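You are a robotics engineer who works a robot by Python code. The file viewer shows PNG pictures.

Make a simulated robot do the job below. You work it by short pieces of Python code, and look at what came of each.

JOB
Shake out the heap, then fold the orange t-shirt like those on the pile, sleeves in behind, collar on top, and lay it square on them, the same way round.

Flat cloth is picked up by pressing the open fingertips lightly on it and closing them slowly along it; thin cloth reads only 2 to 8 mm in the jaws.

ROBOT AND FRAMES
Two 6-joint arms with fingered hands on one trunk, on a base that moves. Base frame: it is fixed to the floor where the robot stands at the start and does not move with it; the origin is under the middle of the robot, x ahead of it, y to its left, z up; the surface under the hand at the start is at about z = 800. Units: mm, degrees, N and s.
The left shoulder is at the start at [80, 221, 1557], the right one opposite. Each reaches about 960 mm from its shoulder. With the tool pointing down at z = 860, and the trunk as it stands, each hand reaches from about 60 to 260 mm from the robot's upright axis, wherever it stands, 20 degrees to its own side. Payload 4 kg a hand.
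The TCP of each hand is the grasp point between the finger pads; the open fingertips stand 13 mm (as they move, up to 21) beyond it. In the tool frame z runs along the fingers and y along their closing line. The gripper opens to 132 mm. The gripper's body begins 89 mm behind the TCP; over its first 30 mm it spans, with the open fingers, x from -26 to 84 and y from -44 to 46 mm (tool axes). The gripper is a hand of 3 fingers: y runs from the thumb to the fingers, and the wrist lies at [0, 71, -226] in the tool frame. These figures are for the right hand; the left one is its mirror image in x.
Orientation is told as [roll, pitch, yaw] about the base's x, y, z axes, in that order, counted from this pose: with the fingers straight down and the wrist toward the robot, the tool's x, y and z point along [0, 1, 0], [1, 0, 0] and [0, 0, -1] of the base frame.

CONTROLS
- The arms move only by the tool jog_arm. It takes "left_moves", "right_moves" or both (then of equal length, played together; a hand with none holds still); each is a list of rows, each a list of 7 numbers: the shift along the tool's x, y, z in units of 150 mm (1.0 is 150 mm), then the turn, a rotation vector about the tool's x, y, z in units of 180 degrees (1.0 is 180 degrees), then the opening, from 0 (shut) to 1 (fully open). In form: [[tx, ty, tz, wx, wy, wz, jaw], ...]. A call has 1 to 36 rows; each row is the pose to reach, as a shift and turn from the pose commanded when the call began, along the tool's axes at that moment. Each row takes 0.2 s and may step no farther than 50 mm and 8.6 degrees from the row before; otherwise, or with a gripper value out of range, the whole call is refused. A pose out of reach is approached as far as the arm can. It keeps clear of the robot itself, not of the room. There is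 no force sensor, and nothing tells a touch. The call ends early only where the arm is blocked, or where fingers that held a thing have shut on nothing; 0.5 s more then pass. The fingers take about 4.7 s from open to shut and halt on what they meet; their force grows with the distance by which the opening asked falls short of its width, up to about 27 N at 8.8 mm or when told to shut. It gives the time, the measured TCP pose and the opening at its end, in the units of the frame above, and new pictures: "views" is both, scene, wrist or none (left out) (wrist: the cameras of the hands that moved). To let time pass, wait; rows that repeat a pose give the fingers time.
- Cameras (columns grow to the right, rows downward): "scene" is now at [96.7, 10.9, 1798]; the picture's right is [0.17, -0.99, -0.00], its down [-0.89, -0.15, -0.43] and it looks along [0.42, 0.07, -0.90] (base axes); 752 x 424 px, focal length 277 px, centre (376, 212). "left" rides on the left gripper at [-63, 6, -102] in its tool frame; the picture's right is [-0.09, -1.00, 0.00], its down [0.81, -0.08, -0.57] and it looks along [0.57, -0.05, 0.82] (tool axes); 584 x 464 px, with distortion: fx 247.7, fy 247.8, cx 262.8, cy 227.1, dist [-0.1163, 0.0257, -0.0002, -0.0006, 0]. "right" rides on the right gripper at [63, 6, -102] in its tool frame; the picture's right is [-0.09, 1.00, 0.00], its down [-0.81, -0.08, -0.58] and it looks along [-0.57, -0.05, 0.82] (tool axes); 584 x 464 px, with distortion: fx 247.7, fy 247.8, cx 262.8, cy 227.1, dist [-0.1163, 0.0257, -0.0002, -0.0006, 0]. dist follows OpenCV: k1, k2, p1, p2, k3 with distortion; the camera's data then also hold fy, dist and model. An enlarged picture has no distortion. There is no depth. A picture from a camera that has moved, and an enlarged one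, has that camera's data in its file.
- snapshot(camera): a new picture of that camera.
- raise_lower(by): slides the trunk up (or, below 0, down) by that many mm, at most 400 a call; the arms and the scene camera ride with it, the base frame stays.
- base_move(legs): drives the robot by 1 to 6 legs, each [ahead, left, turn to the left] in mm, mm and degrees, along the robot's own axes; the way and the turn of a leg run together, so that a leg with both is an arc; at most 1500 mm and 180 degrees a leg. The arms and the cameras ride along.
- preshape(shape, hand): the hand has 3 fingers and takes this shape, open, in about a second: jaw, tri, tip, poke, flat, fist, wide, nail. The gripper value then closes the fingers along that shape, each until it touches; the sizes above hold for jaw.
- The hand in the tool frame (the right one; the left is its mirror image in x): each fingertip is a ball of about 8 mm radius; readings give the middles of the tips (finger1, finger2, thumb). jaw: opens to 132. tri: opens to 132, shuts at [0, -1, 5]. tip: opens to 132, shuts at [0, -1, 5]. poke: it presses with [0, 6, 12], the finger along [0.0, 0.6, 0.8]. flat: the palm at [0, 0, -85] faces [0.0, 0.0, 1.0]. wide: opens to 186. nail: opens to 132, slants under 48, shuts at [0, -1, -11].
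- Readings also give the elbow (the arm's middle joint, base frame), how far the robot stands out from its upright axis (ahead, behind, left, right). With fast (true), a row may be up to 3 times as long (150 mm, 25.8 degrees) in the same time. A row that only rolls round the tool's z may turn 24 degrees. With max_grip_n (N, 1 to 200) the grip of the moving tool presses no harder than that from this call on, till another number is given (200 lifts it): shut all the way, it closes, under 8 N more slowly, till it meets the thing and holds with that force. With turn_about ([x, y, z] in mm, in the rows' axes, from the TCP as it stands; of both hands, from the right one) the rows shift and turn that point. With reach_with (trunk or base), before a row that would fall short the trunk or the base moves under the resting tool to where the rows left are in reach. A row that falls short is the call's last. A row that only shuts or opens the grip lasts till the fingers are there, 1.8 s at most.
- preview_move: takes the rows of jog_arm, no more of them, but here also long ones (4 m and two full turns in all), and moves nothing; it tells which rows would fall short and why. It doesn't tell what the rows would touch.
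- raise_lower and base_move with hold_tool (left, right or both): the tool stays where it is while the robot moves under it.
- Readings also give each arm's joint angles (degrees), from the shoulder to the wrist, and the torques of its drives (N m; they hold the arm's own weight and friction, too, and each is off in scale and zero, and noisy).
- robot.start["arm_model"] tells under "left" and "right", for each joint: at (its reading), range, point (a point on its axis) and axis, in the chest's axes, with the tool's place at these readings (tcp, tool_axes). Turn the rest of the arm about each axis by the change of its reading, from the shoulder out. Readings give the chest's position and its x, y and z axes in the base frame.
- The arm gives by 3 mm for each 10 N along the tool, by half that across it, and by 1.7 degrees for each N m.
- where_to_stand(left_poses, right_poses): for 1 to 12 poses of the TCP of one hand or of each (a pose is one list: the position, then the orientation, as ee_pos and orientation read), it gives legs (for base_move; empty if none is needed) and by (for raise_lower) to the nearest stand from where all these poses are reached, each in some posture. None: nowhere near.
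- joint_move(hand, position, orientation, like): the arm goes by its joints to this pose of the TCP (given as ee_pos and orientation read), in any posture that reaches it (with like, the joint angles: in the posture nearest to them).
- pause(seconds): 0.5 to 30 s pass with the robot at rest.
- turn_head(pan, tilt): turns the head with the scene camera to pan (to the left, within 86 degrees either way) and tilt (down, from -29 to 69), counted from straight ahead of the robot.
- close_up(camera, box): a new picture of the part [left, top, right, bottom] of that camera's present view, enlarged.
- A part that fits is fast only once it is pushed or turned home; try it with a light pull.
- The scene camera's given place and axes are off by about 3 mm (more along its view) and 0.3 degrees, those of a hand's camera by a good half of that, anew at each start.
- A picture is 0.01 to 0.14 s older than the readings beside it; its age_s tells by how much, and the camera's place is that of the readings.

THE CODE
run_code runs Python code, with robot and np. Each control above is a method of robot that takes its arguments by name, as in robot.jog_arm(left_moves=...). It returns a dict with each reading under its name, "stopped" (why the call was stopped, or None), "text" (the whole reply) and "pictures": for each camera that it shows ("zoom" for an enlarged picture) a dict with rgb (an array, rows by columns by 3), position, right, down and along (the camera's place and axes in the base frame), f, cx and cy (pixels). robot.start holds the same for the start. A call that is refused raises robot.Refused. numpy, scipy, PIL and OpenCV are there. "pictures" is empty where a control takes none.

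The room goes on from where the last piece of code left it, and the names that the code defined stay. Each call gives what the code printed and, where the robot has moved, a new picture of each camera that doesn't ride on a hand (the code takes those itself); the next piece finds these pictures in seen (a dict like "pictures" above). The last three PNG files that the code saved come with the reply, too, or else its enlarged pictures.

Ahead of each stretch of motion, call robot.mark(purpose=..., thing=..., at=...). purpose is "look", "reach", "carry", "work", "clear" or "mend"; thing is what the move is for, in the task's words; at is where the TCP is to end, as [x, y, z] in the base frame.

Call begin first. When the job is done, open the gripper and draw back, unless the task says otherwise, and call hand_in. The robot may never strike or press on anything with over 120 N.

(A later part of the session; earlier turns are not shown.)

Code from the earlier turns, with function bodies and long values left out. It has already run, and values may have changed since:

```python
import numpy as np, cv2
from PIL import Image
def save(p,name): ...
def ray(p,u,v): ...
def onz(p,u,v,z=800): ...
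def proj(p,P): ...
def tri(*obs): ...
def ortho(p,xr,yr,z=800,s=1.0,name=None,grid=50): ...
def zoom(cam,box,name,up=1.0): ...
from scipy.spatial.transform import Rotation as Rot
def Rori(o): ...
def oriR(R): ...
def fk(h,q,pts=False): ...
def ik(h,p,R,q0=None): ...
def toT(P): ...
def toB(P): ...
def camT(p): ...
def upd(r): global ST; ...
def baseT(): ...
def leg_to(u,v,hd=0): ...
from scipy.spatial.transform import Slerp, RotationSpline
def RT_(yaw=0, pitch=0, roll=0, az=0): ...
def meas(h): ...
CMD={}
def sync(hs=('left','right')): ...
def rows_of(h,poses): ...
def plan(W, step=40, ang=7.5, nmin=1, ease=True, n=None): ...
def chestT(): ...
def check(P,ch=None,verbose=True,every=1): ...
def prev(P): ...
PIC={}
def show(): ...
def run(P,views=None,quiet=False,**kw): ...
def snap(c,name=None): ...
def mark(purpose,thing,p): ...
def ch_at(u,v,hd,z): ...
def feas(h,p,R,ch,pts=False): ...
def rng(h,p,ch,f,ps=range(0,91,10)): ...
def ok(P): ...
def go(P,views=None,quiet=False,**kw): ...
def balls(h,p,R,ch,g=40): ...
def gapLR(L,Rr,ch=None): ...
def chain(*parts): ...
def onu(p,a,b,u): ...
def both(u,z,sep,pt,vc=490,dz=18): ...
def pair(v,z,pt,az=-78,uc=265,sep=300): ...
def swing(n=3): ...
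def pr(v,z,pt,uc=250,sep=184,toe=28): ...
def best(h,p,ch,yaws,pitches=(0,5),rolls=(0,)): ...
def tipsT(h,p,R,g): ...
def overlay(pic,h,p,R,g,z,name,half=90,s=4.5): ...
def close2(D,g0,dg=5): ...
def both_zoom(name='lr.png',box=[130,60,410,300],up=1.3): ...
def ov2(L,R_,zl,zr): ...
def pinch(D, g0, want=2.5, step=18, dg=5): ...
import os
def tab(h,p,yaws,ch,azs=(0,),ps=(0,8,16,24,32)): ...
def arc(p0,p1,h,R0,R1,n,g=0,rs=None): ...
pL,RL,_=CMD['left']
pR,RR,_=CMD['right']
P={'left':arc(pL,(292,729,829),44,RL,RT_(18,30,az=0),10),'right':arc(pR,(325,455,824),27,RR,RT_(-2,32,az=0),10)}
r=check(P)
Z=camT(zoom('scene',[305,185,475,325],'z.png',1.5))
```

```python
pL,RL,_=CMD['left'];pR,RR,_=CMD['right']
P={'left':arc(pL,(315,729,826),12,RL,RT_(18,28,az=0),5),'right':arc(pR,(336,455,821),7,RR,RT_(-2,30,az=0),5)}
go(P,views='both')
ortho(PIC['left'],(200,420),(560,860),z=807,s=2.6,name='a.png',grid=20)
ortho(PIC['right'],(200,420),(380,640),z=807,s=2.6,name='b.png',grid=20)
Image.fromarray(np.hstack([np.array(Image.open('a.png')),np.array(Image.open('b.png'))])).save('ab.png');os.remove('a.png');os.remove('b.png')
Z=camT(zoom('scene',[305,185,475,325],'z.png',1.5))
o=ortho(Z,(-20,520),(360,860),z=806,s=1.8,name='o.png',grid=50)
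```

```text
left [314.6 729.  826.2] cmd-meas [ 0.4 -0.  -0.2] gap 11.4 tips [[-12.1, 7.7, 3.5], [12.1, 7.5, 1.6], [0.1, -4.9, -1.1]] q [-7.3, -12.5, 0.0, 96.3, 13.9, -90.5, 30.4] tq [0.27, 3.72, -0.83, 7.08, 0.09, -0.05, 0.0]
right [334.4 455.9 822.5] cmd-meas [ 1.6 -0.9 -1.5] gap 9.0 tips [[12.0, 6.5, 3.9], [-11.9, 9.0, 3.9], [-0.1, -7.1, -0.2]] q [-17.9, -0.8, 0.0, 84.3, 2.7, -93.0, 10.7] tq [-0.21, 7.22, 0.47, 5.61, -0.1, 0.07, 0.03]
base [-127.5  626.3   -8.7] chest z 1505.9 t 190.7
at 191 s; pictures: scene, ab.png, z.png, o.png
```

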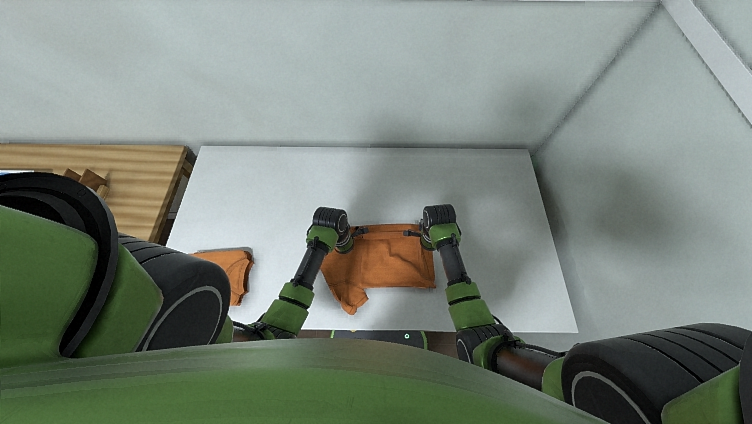

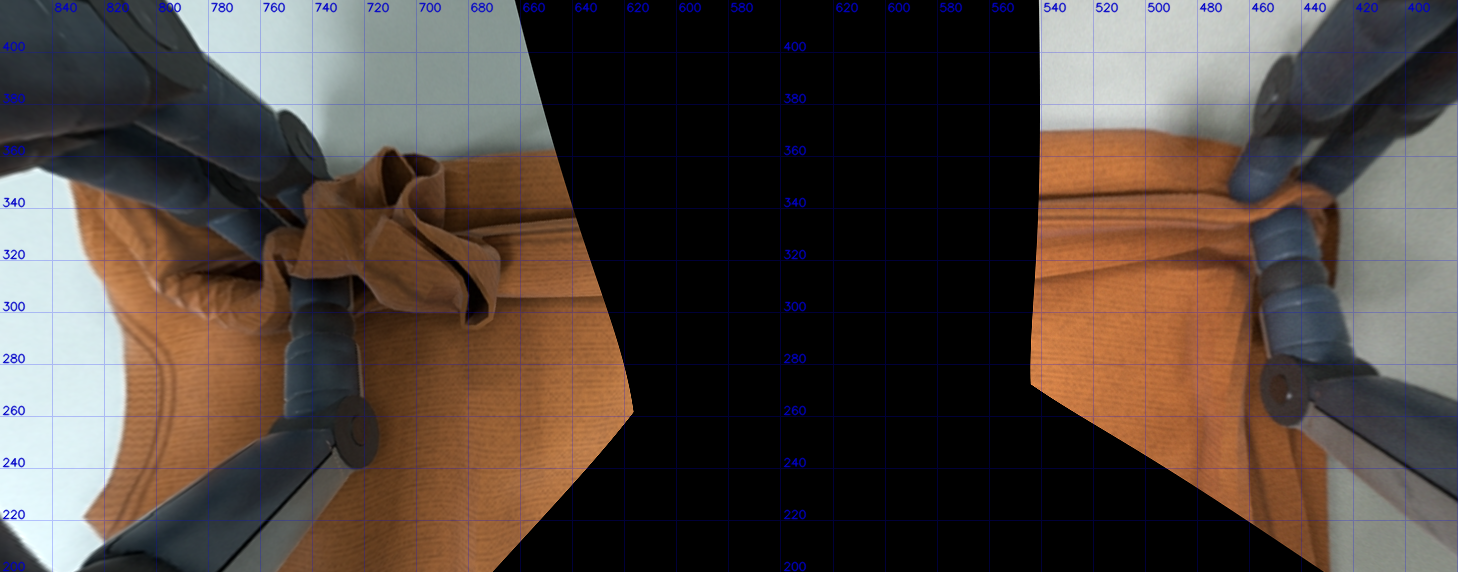

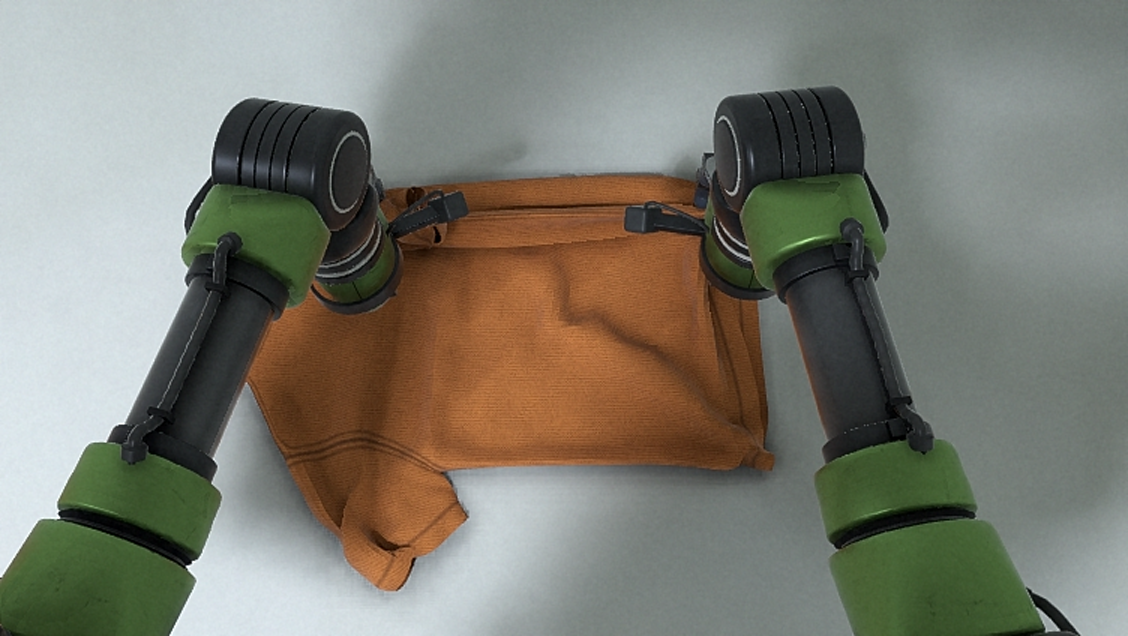

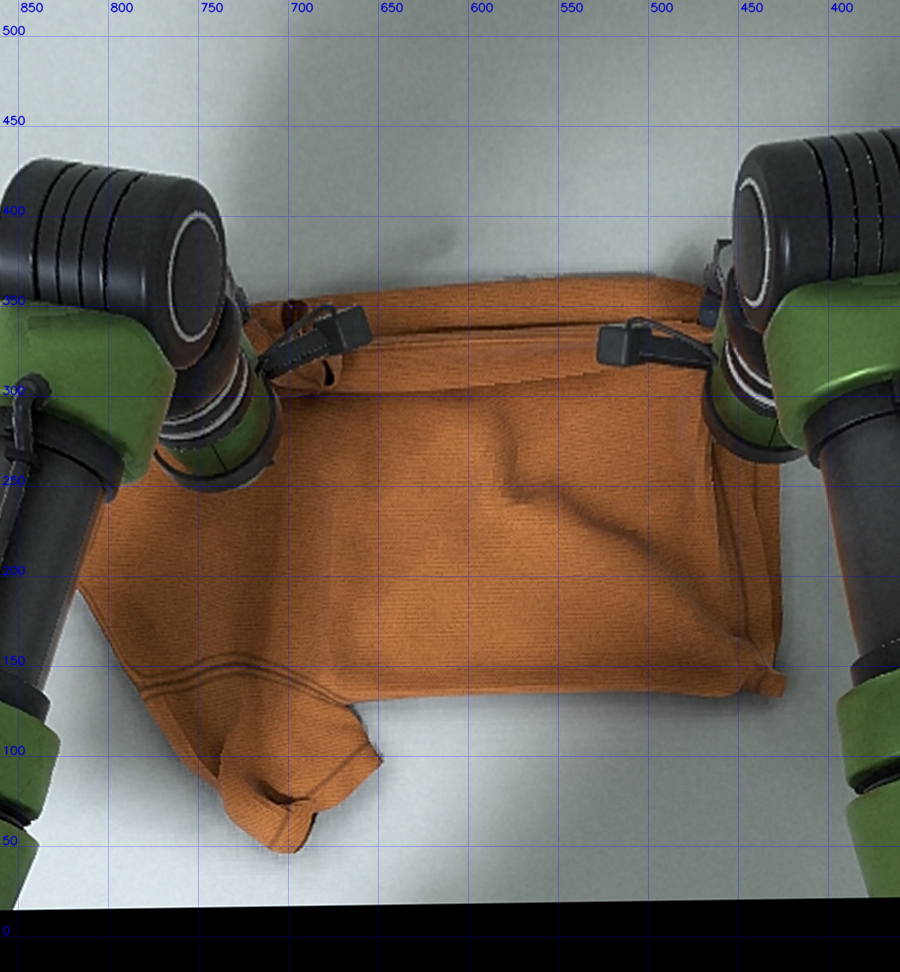

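```python
mark('work','far side of the orange t-shirt',(319,729,828))
RLa=RT_(22,18,az=0);RRa=RT_(-4,18,az=0)
P=chain(lambda:plan({'left':[((330,729,853),RT_(20,25,az=0),0),((365,729,866),RT_(22,20,az=0),0),((398,729,856),RLa,0)],
                     'right':[((346,455,837),RT_(-3,26,az=0),0),((368,455,844),RT_(-4,21,az=0),0),((393,455,838),RRa,0)]},step=24,ease=False),
        lambda:plan({'left':[((366,729,864),RT_(21,22,az=0),0),((335,729,854),RT_(19,27,az=0),0),((319,729,828),RT_(18,30,az=0),0)],
                     'right':[((372,455,843),RT_(-4,22,az=0),0),((350,455,838),RT_(-3,28,az=0),0),((338,455,822),RT_(-2,32,az=0),0)]},step=16))
print(len(P['left']))
go(P,views='both')
def two(zl=807,ur=(200,420),vl=(560,860),vr=(380,640),s=2.6):
    ortho(PIC['left'],ur,vl,z=zl,s=s,name='a.png',grid=20)
    ortho(PIC['right'],ur,vr,z=zl,s=s,name='b.png',grid=20)
    Image.fromarray(np.hstack([np.array(Image.open('a.png')),np.array(Image.open('b.png'))])).save('ab.png');os.remove('a.png');os.remove('b.png')
two()
Z=camT(zoom('scene',[305,185,475,325],'z.png',1.5))
o=ortho(Z,(-20,520),(360,860),z=806,s=1.8,name='o.png',grid=50)
```

```text
12
left [318.8 729.2 828.5] cmd-meas [ 0.2 -0.2 -0.5] gap 11.1 tips [[-12.1, 7.7, 3.5], [12.1, 7.5, 1.6], [0.1, -4.9, -1.1]] q [-7.4, -12.8, 0.0, 96.8, 13.5, -89.0, 30.2] tq [0.27, 3.49, -0.84, 6.72, 0.14, -0.12, 0.12]
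right [336.9 455.7 823.4] cmd-meas [ 1.1 -0.7 -1.4] gap 9.0 tips [[12.0, 6.5, 3.9], [-11.9, 7.9, 4.5], [-0.1, -7.1, -0.2]] q [-17.8, -1.6, 0.0, 85.0, 2.7, -90.9, 10.4] tq [-0.38, 5.94, 0.07, 5.29, -0.09, -0.13, 0.05]
base [-127.4  626.2   -8.7] chest z 1505.9 t 193.7
at 194 s; pictures: scene, ab.png, z.png, o.png
```

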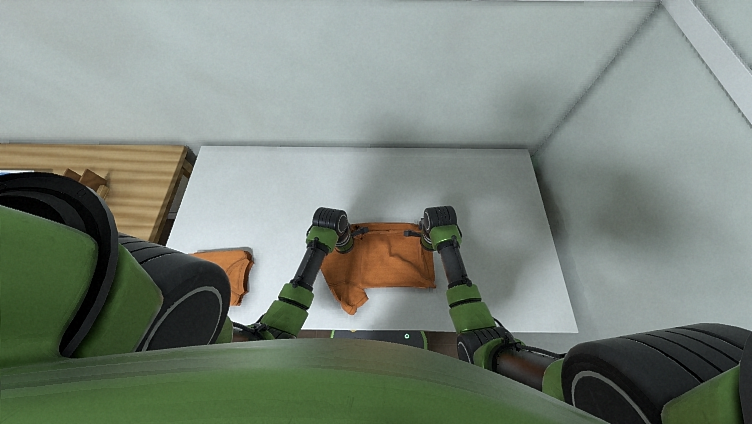

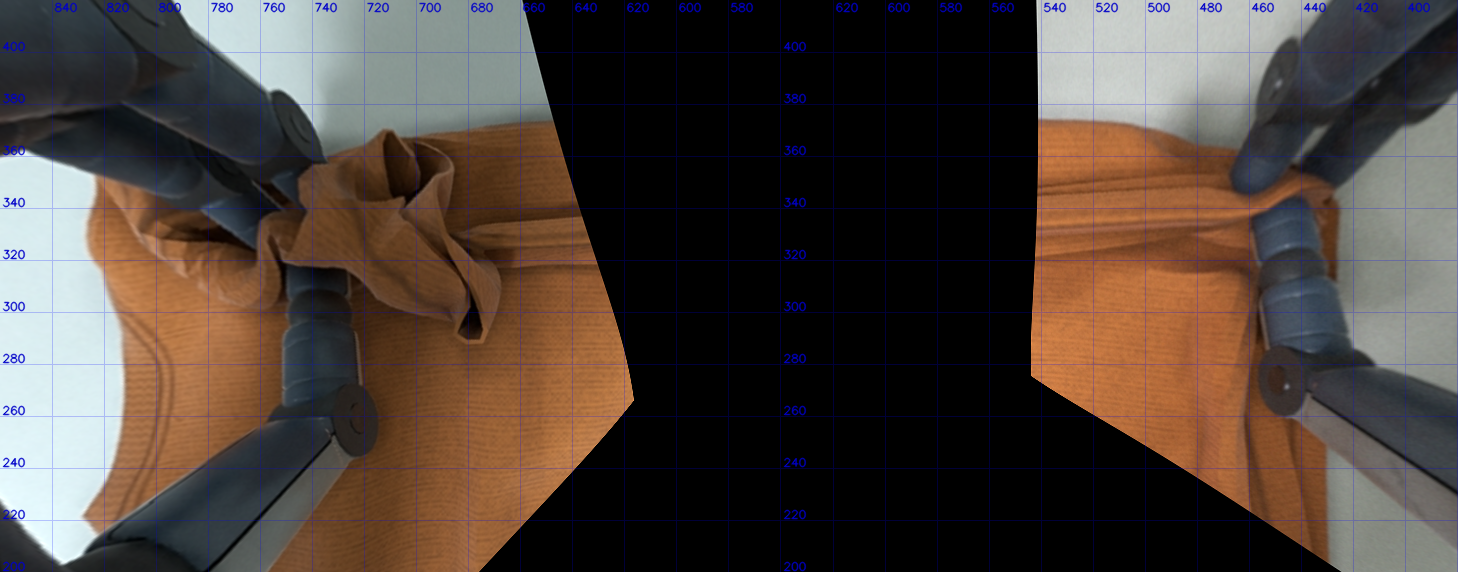

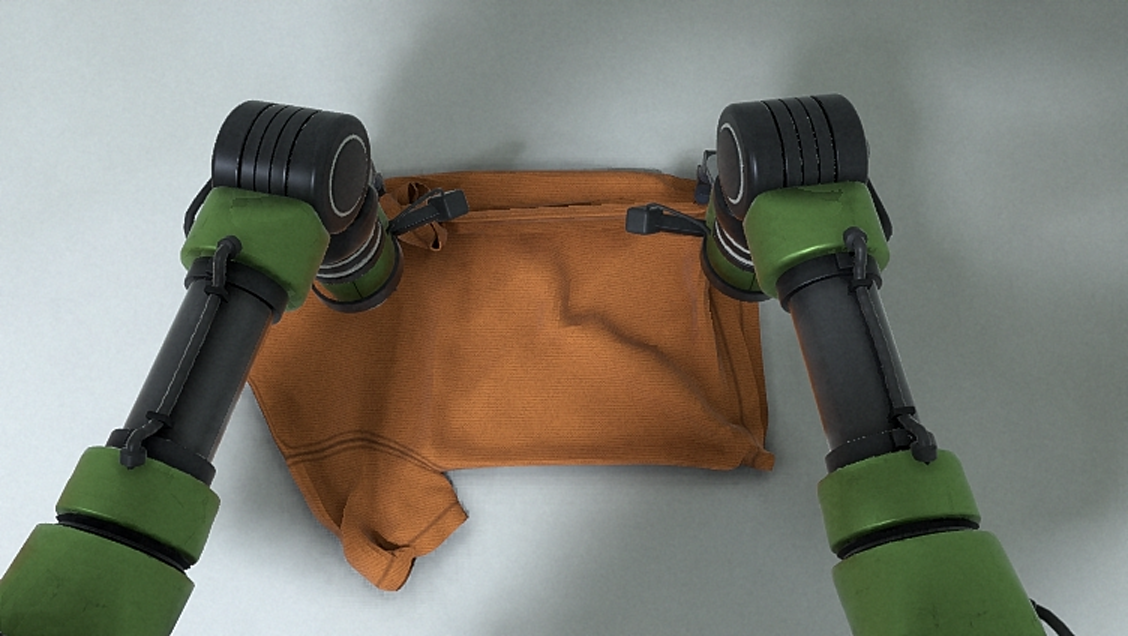

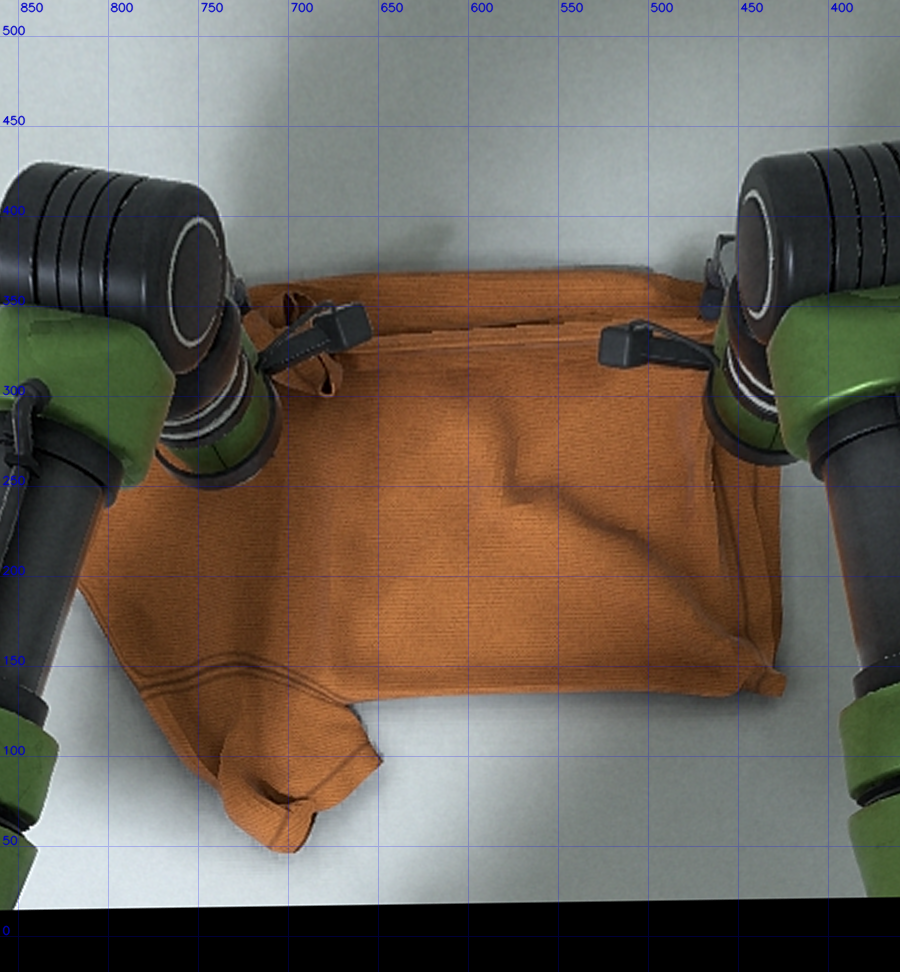

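```python
ch=chestT()
def tab(h,p,yaws,azs=(0,),ps=(0,8,16,24,32),ch=None):
    ch=ch or chestT()
    for y in yaws:
        for az in azs:
            row=[]
            for pt in ps:
                q,e=feas(h,np.array(p,float),RT_(y,pt,az=az),ch)
                row.append('%d:e%d[%d,%d,%d]'%(pt,e,q[4],q[5],q[6]))
            print(h,p,'yaw',y,'az',az,' '.join(row))
print([ (j['range']) for j in robot.start['arm_model']['left']['joints']] if 'joints' in robot.start['arm_model']['left'] else robot.start['arm_model']['left'])
tab('left',(78,722,815),(-45,-20,45),azs=(0,45,-45))
tab('left',(180,722,895),(-45,0),azs=(0,))
tab('right',(146,440,815),(-45,0),azs=(0,45))
tab('right',(190,440,855),(-45,0),azs=(0,45))
ZN=camT(zoom('scene',[325,270,385,320],'zs.png',1.3))
ortho(ZN,(20,180),(630,800),z=806,s=4.5,name='o.png',grid=20)
```

```text
{'at': [0.01, 38.96, 0.0, 37.08, 0.0, -115.91, 0.02], 'range': [[-107.0, 107.0], [-66.0, 124.0], [0.0, 0.0], [2.0, 147.0], [-164.0, 164.0], [-115.0, 115.0], [-172.0, 172.0]], 'point': [[74.1, 220.2, 104.1], [74.5, 220.3, 0.5], [145.5, 220.3, -86.7], [340.7, 220.4, -266.3], [438.0, 220.5, -329.2], [663.9, 220.6, -384.5], [619.2, 220.6, -438.4]], 'axis': [[-0.0035, -0.0004, 1.0], [0.0003, -1.0, -0.0004], [0.0, 0.0, 0.0], [0.0003, -1.0, -0.0004], [-0.9713, -0.0003, 0.2379], [0.0003, -1.0, -0.0004], [0.6384, -0.0001, 0.7697]], 'slides': [False, False, False, False, False, False, False], 'tcp': [594.5, 220.7, -610.5], 'tool_axes': [[-0.0006, 1.0, 0.0006], [1.0, 0.0006, 0.0057], [0.0057, 0.0006, -1.0]]}
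left (78, 722, 815) yaw -45 az 0 0:e13[2,-114,3] 8:e0[1,-112,11] 16:e0[0,-107,21] 24:e0[-2,-103,33] 32:e0[-4,-100,46]
left (78, 722, 815) yaw -45 az 45 0:e13[2,-114,3] 8:e15[1,-114,14] 16:e21[0,-114,24] 24:e28[0,-114,34] 32:e38[-1,-114,43]
left (78, 722, 815) yaw -45 az -45 0:e13[2,-114,3] 8:e0[1,-109,3] 16:e0[1,-100,3] 24:e0[1,-89,4] 32:e0[1,-77,6]
left (78, 722, 815) yaw -20 az 0 0:e3[13,-114,21] 8:e0[12,-108,27] 16:e0[10,-100,35] 24:e0[7,-93,46] 32:e0[3,-87,59]
left (78, 722, 815) yaw -20 az 45 0:e3[13,-114,21] 8:e0[12,-113,32] 16:e0[10,-112,42] 24:e0[8,-112,53] 32:e0[6,-113,62]
left (78, 722, 815) yaw -20 az -45 0:e3[13,-114,21] 8:e0[13,-107,17] 16:e0[13,-98,14] 24:e0[13,-88,9] 32:e0[14,-77,2]
left (78, 722, 815) yaw 45 az 0 0:e0[36,-92,63] 8:e0[34,-81,62] 16:e0[32,-68,65] 24:e0[27,-53,75] 32:e0[10,-39,103]
left (78, 722, 815) yaw 45 az 45 0:e0[36,-92,63] 8:e0[31,-83,72] 16:e0[24,-76,85] 24:e0[16,-72,99] 32:e0[7,-72,113]
left (78, 722, 815) yaw 45 az -45 0:e0[36,-92,63] 8:e0[38,-88,52] 16:e0[40,-86,39] 24:e0[41,-87,22] 32:e0[38,-94,2]
left (180, 722, 895) yaw -45 az 0 0:e71[-10,-114,-18] 8:e46[-11,-114,-12] 16:e22[-13,-114,-4] 24:e0[-15,-114,3] 32:e0[-17,-109,12]
left (180, 722, 895) yaw 0 az 0 0:e60[18,-114,31] 8:e29[15,-114,31] 16:e0[12,-114,31] 24:e0[8,-105,34] 32:e0[5,-95,38]
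right (146, 440, 815) yaw -45 az 0 0:e0[28,-109,46] 8:e0[27,-102,42] 16:e0[26,-94,38] 24:e0[26,-85,33] 32:e0[28,-75,27]
right (146, 440, 815) yaw -45 az 45 0:e0[28,-109,46] 8:e0[30,-107,37] 16:e0[33,-105,28] 24:e0[35,-104,18] 32:e0[38,-104,7]
right (146, 440, 815) yaw 0 az 0 0:e24[6,-114,10] 8:e0[5,-113,10] 16:e0[4,-104,10] 24:e0[3,-95,12] 32:e0[2,-84,14]
right (146, 440, 815) yaw 0 az 45 0:e24[6,-114,10] 8:e1[7,-114,3] 16:e0[9,-109,-3] 24:e0[12,-104,-11] 32:e0[15,-99,-20]
right (190, 440, 855) yaw -45 az 0 0:e3[29,-114,50] 8:e0[28,-109,46] 16:e0[27,-101,42] 24:e0[26,-92,37] 32:e0[27,-82,32]
right (190, 440, 855) yaw -45 az 45 0:e3[29,-114,50] 8:e0[32,-113,43] 16:e0[35,-110,34] 24:e0[38,-109,25] 32:e0[41,-108,16]
right (190, 440, 855) yaw 0 az 0 0:e54[5,-114,9] 8:e24[4,-114,9] 16:e0[4,-112,9] 24:e0[2,-103,10] 32:e0[1,-93,11]
right (190, 440, 855) yaw 0 az 45 0:e54[5,-114,9] 8:e31[8,-114,4] 16:e9[10,-114,-1] 24:e0[13,-112,-8] 32:e0[16,-106,-16]
at 194 s; pictures: zs.png, o.png
```

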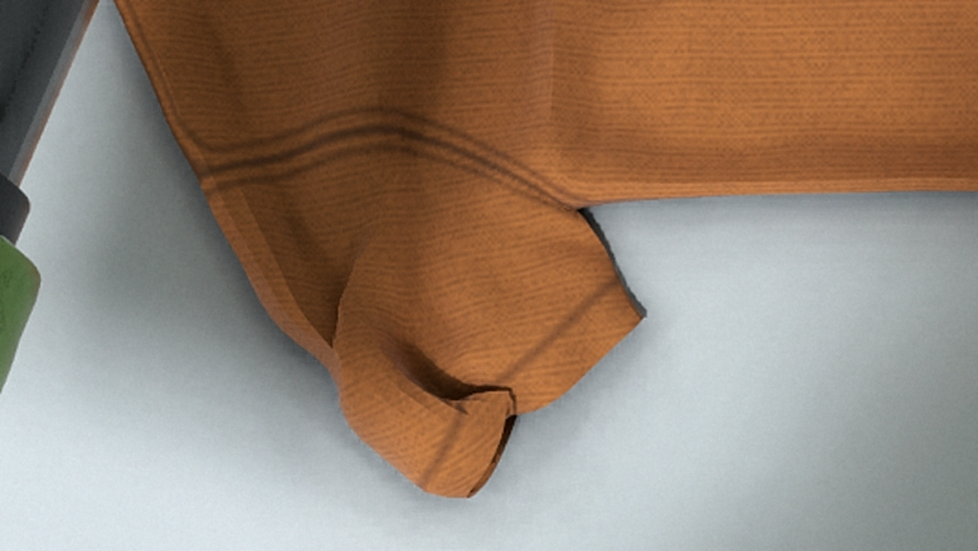

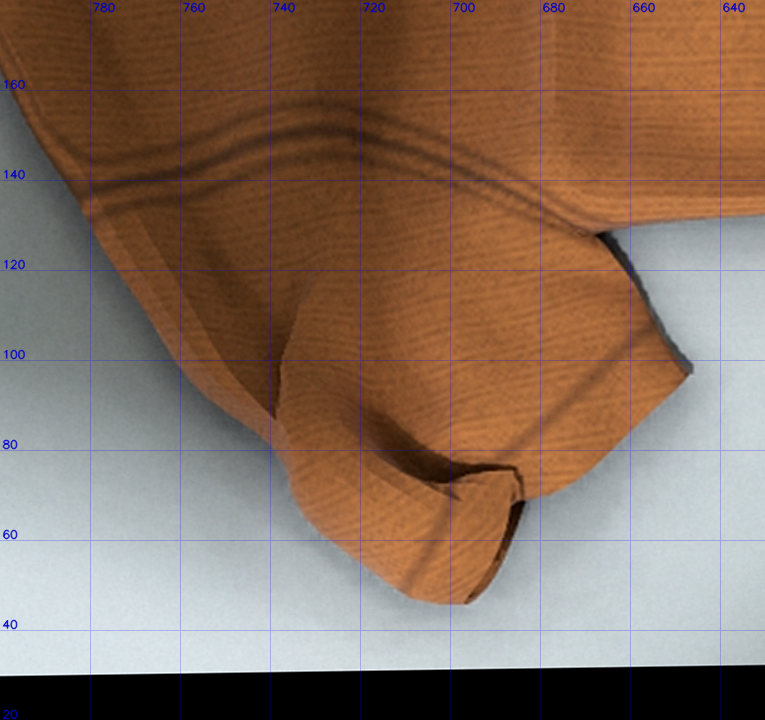

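```python
pL,RL,_=CMD['left'];pR,RR,_=CMD['right']
mark('clear','far side of the orange t-shirt',(285,728,850))
RLn=RT_(45,3,az=-45);RRn=RT_(-35,9,az=0)
A={'left':[(np.array([312,729,827.]),RL,0),(np.array([310,729,827.]),RL,14),(np.array([306,729,829.]),RL,20),(np.array([298,729,833.]),RL,26),(np.array([284,728,846.]),RL,30)],
   'right':[(np.array([334,455,821.]),RR,0),(np.array([332,455,822.]),RR,13),(np.array([328,455,824.]),RR,19),(np.array([320,455,828.]),RR,25),(np.array([306,454,840.]),RR,29)]}
go(A,quiet=True)
mark('reach','near sleeve and hem corner of the orange t-shirt',(80,690,868))
P=plan({'left':[((235,722,880),RT_(25,24,az=0),36),((140,702,885),RT_(38,12,az=0),44),((80,690,868),RLn,48)],
        'right':[((262,450,868),RT_(-12,26,az=0),35),((195,444,868),RT_(-26,17,az=0),42),((147,440,850),RRn,44)]},step=40)
r=check(P);print([x[1][5] for x in r['left']],[x[1][5] for x in r['right']])
print(min(gapLR(a,b)[0] for a,b in zip(P['left'],P['right'])))
go(P,views='both')
ov2(((80,690,815),RLn,48),((147,440,815),RRn,44),808,804)
Z=camT(zoom('scene',[305,185,475,325],'z.png',1.5))
o=ortho(Z,(-20,520),(360,860),z=806,s=1.8,name='o.png',grid=50)
```

```text
left 7 errs [0, 0, 0, 0, 0, 0, 0] q_end [-22, -33, 0, 116, 39, -92, 73]
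right 7 errs [0, 0, 0, 0, 0, 0, 0] q_end [-10, -19, 0, 106, 24, -110, 38]
[-93, -97, -98, -97, -95, -93, -92] [-97, -103, -106, -108, -110, -110, -110]
103
left [ 79.2 689.9 867.6] cmd-meas [0.8 0.1 0.4] gap 45.3 tips [[-11.8, 32.8, 5.9], [11.8, 32.2, 5.5], [-0.1, -31.8, 4.6]] q [-22.9, -33.6, 0.0, 116.6, 39.4, -90.8, 73.2] tq [-0.79, -2.36, -1.25, 7.7, 0.62, -0.11, -0.02]
right [146.  440.5 850.4] cmd-meas [ 1.  -0.5 -0.4] gap 42.6 tips [[12.9, 30.1, 6.1], [-12.3, 28.3, 7.2], [-0.3, -31.3, 4.0]] q [-9.7, -19.5, 0.0, 106.3, 23.6, -110.2, 37.6] tq [-0.41, 1.8, -0.08, 6.44, 0.31, -0.27, -0.08]
base [-127.5  626.3   -8.7] chest z 1505.8 t 198.2
at 198 s; pictures: scene, ab.png, z.png, o.png
```

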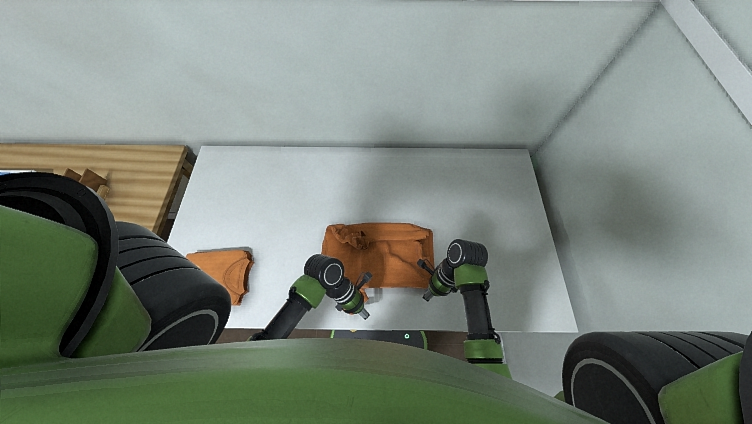

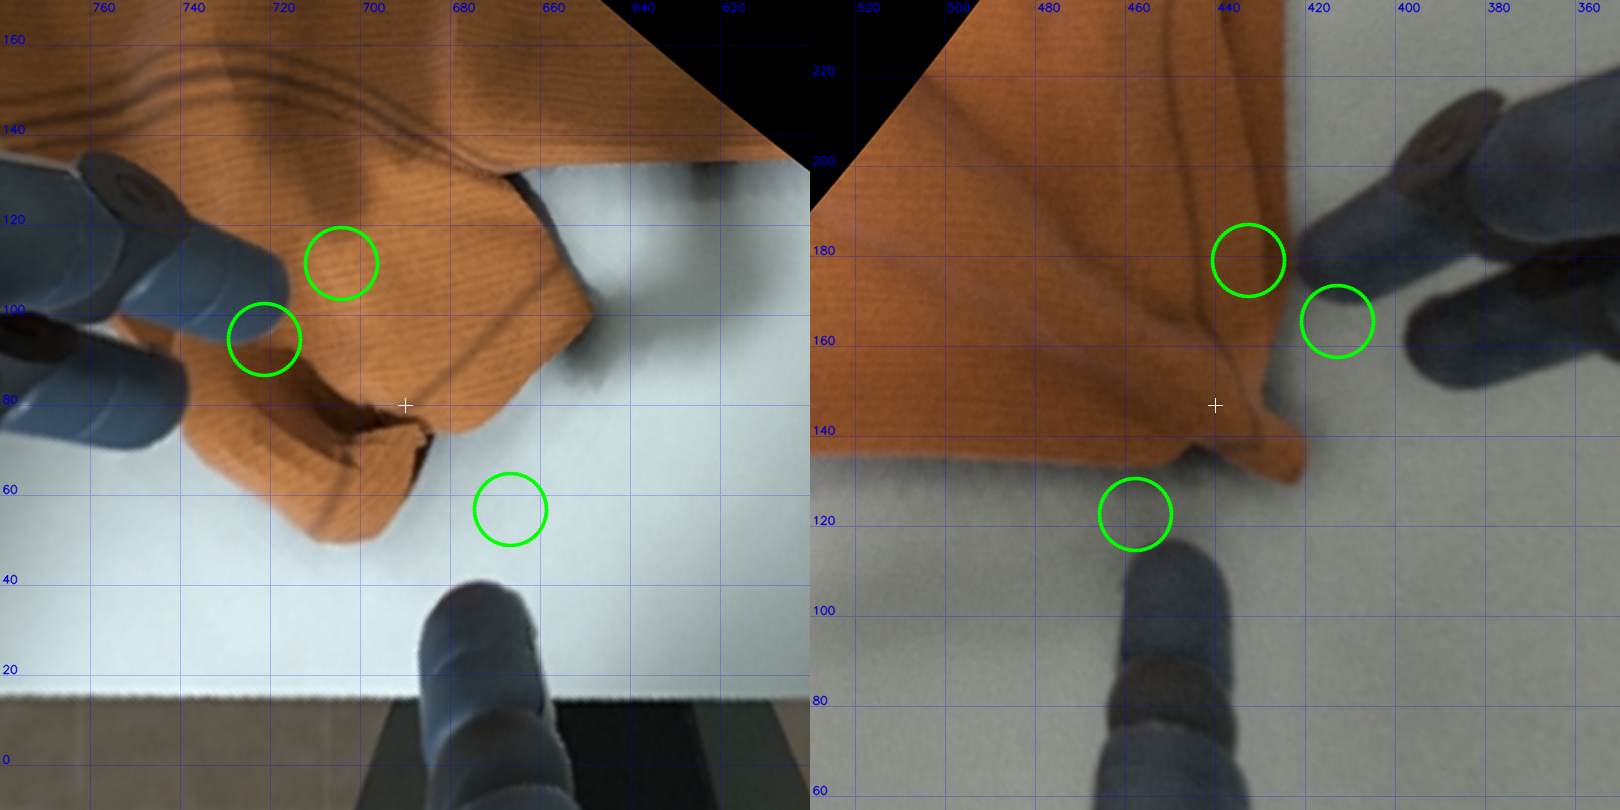

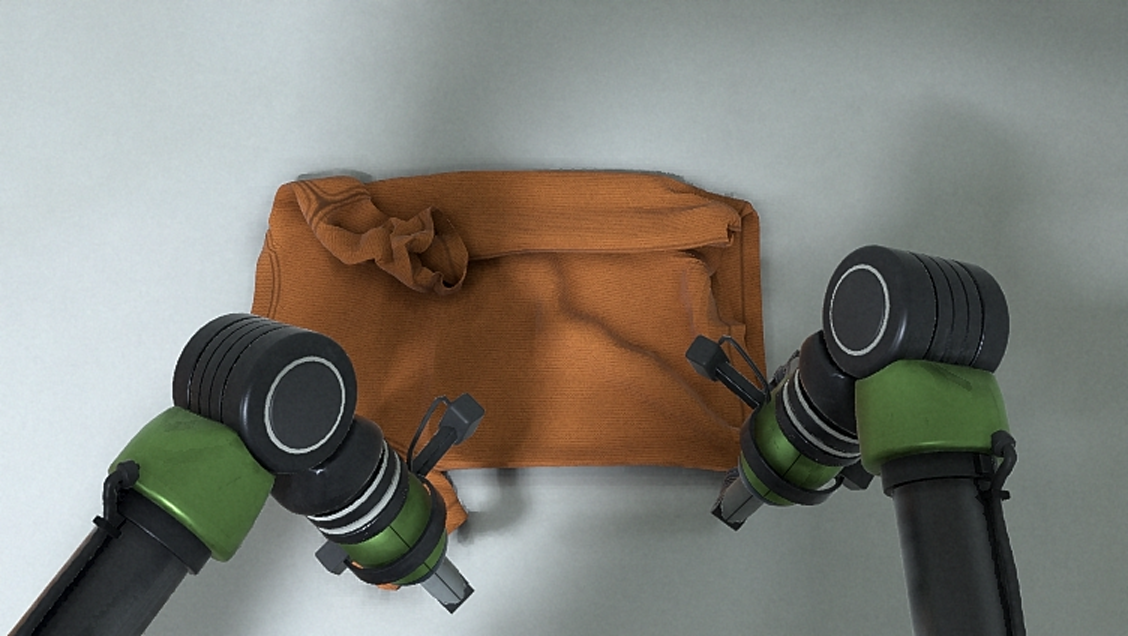

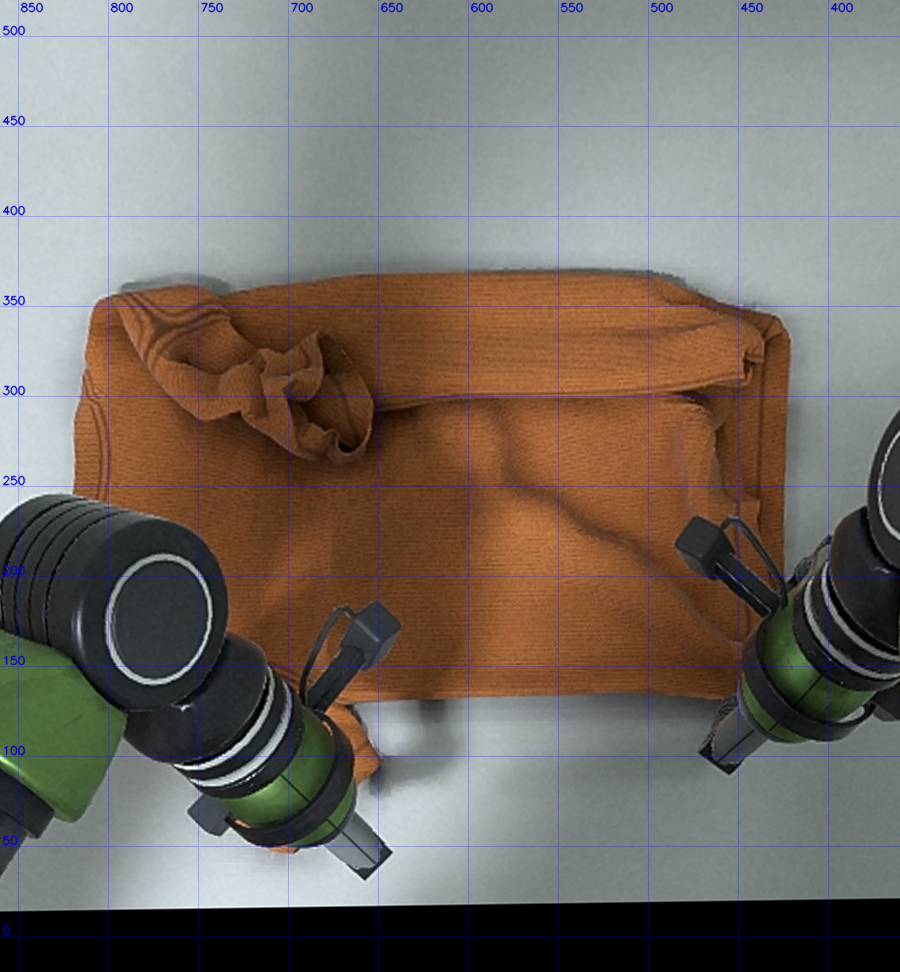

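```python
RRn=RT_(-30,2.5,az=0);RLn=RT_(45,2,az=-135)
print(feas('right',np.array([146,450,814.]),RRn,chestT()))
pinch({'left':((79,690,812.5),RLn),'right':((146,450,813),RRn)},40,want=2.2)
Image.fromarray(np.hstack([PIC['left']['rgb'],PIC['right']['rgb']])).save('lr.png')
```

```text
(array([ -12.60562866,  -13.11027799,    0.        ,   94.09638572,
         22.5882002 , -111.86873632,   36.11697536]), np.float64(4.816102229700419e-13))
left touch z 816.0 give 3.5
right touch z 814.9 give 1.9
left [ 78.4 690.1 814.2] cmd-meas [ 0.6 -0.1 -0.4] gap 6.3 tips [[-12.1, 5.9, 2.8], [11.9, 6.4, 2.9], [-0.7, -6.7, 1.2]] q [-21.3, -29.2, 0.0, 104.6, 40.3, -89.0, 69.2] tq [-0.55, -2.19, -0.97, 6.69, 0.56, -0.25, 0.02]
right [146.2 450.5 813. ] cmd-meas [-0.2 -0.5 -0.3] gap 7.5 tips [[12.1, 7.2, 3.3], [-12.9, 6.1, 2.6], [0.1, -4.5, 0.4]] q [-12.9, -13.7, 0.0, 94.7, 22.6, -111.5, 36.3] tq [-0.51, 2.79, 0.03, 5.57, 0.31, -0.32, -0.06]
base [-127.5  626.3   -8.7] chest z 1505.8 t 204.1
at 204 s; pictures: scene, lr.png
```

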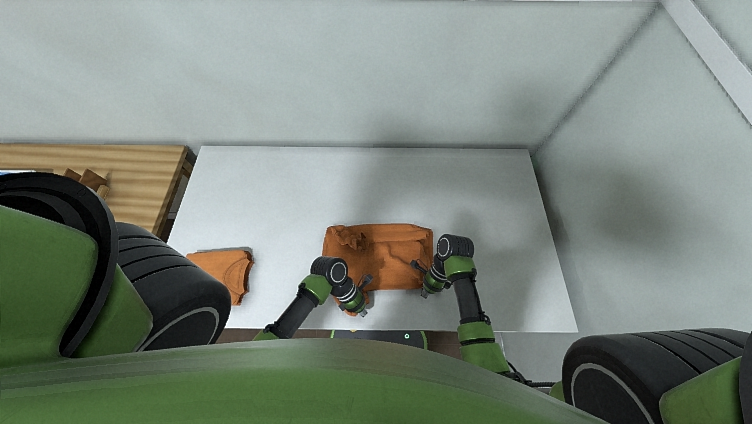

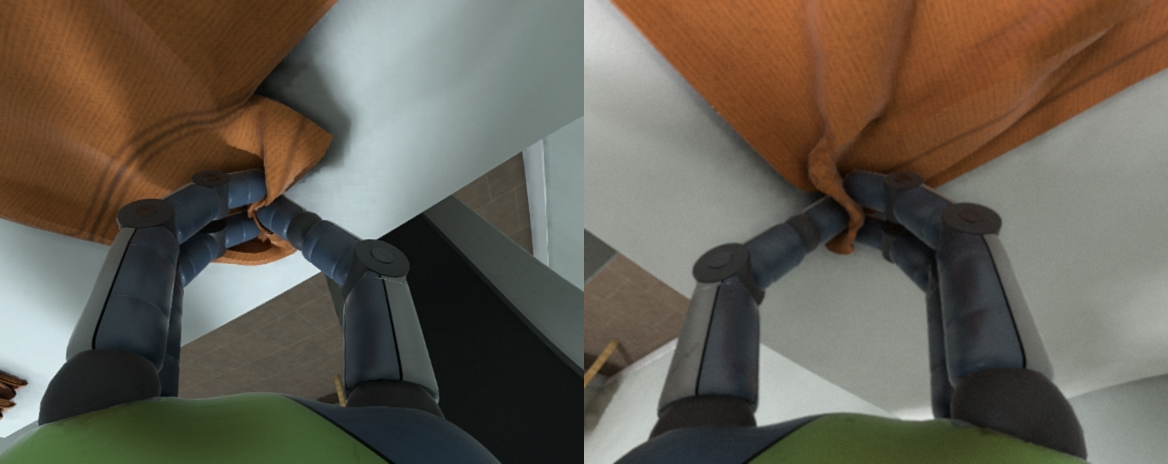

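```python
Z=camT(zoom('scene',[305,195,455,325],'z.png',1.5))
o=ortho(Z,(20,420),(380,860),z=806,s=2,name='o.png',grid=20)
```

```text
at 204 s; pictures: z.png, o.png
```

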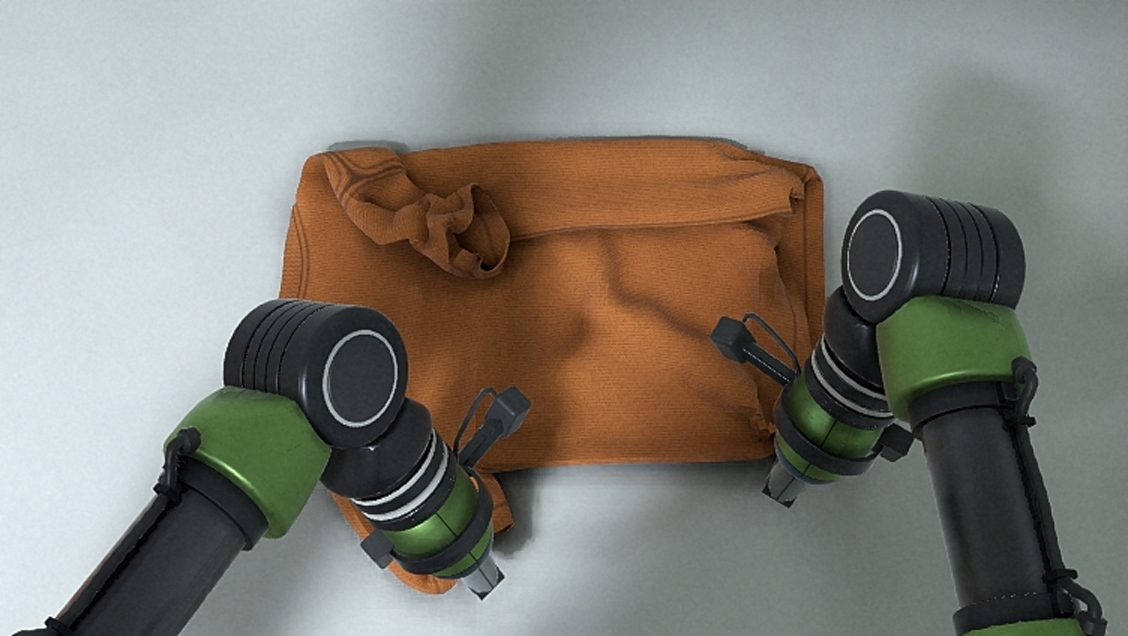

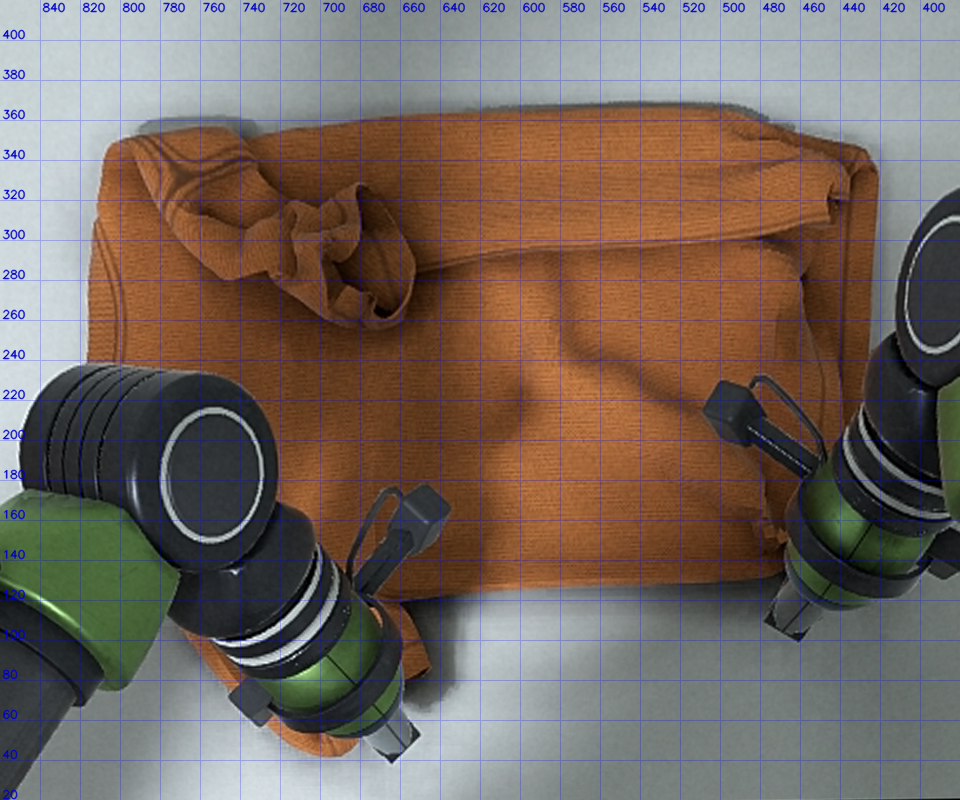

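```python
mark('work','near side of the orange t-shirt',(245,695,834))
P=plan({'left':[((86,691,845),RT_(36,5,az=0),0),((120,693,882),RT_(22,14,az=0),0),((168,695,894),RT_(6,21,az=-10),0),((218,696,874),RT_(-10,20,az=-20),0),((245,696,834),RT_(-22,16,az=-25),0)],
        'right':[((147,447,826),RT_(-29,6,az=0),0),((160,444,842),RT_(-26,11,az=0),0),((183,443,848),RT_(-22,14,az=0),0),((207,443,840),RT_(-18,14,az=0),0),((219,443,822),RT_(-15,11,az=0),0)]},step=24)
r=check(P);print([x[1][5] for x in r['left']],[x[1][5] for x in r['right']])
print(min(gapLR(a,b)[0] for a,b in zip(P['left'],P['right'])))
```

```text
left 11 errs [0, 0, 0, 0, 0, 0, 0, 0, 0, 0, 0] q_end [-18, -11, 0, 97, 3, -110, 5]
right 11 errs [0, 0, 0, 0, 0, 0, 0, 0, 0, 0, 0] q_end [-14, -7, 0, 91, 13, -111, 21]
[-90, -91, -95, -98, -101, -104, -107, -109, -111, -111, -110] [-112, -111, -111, -110, -110, -110, -110, -110, -111, -111, -111]
95
at 204 s; pictures: none, as the robot has not moved
```

```python
go(P,views='both')
two(807,(120,380),(560,860),(380,640))
Z=camT(zoom('scene',[305,195,455,325],'z.png',1.5))
o=ortho(Z,(20,420),(380,860),z=806,s=2,name='o.png',grid=20)
```

```text
left [244.8 696.  833.9] cmd-meas [0.2 0.  0.1] gap 6.0 tips [[-11.4, 5.5, 2.9], [11.9, 6.4, 2.9], [0.3, -5.1, 0.9]] q [-18.3, -12.1, 0.0, 98.3, 2.8, -109.9, 5.2] tq [-0.61, 4.54, -0.73, 6.94, 0.06, -0.27, 0.12]
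right [218.8 443.5 822.3] cmd-meas [ 0.2 -0.5 -0.3] gap 7.5 tips [[12.1, 7.2, 3.3], [-12.9, 6.1, 2.6], [0.1, -4.5, 0.4]] q [-14.2, -7.5, 0.0, 91.8, 12.7, -110.9, 21.1] tq [-0.57, 5.11, 0.18, 6.1, 0.17, -0.29, 0.01]
base [-127.5  626.3   -8.7] chest z 1505.8 t 206.9
at 207 s; pictures: scene, ab.png, z.png, o.png
```

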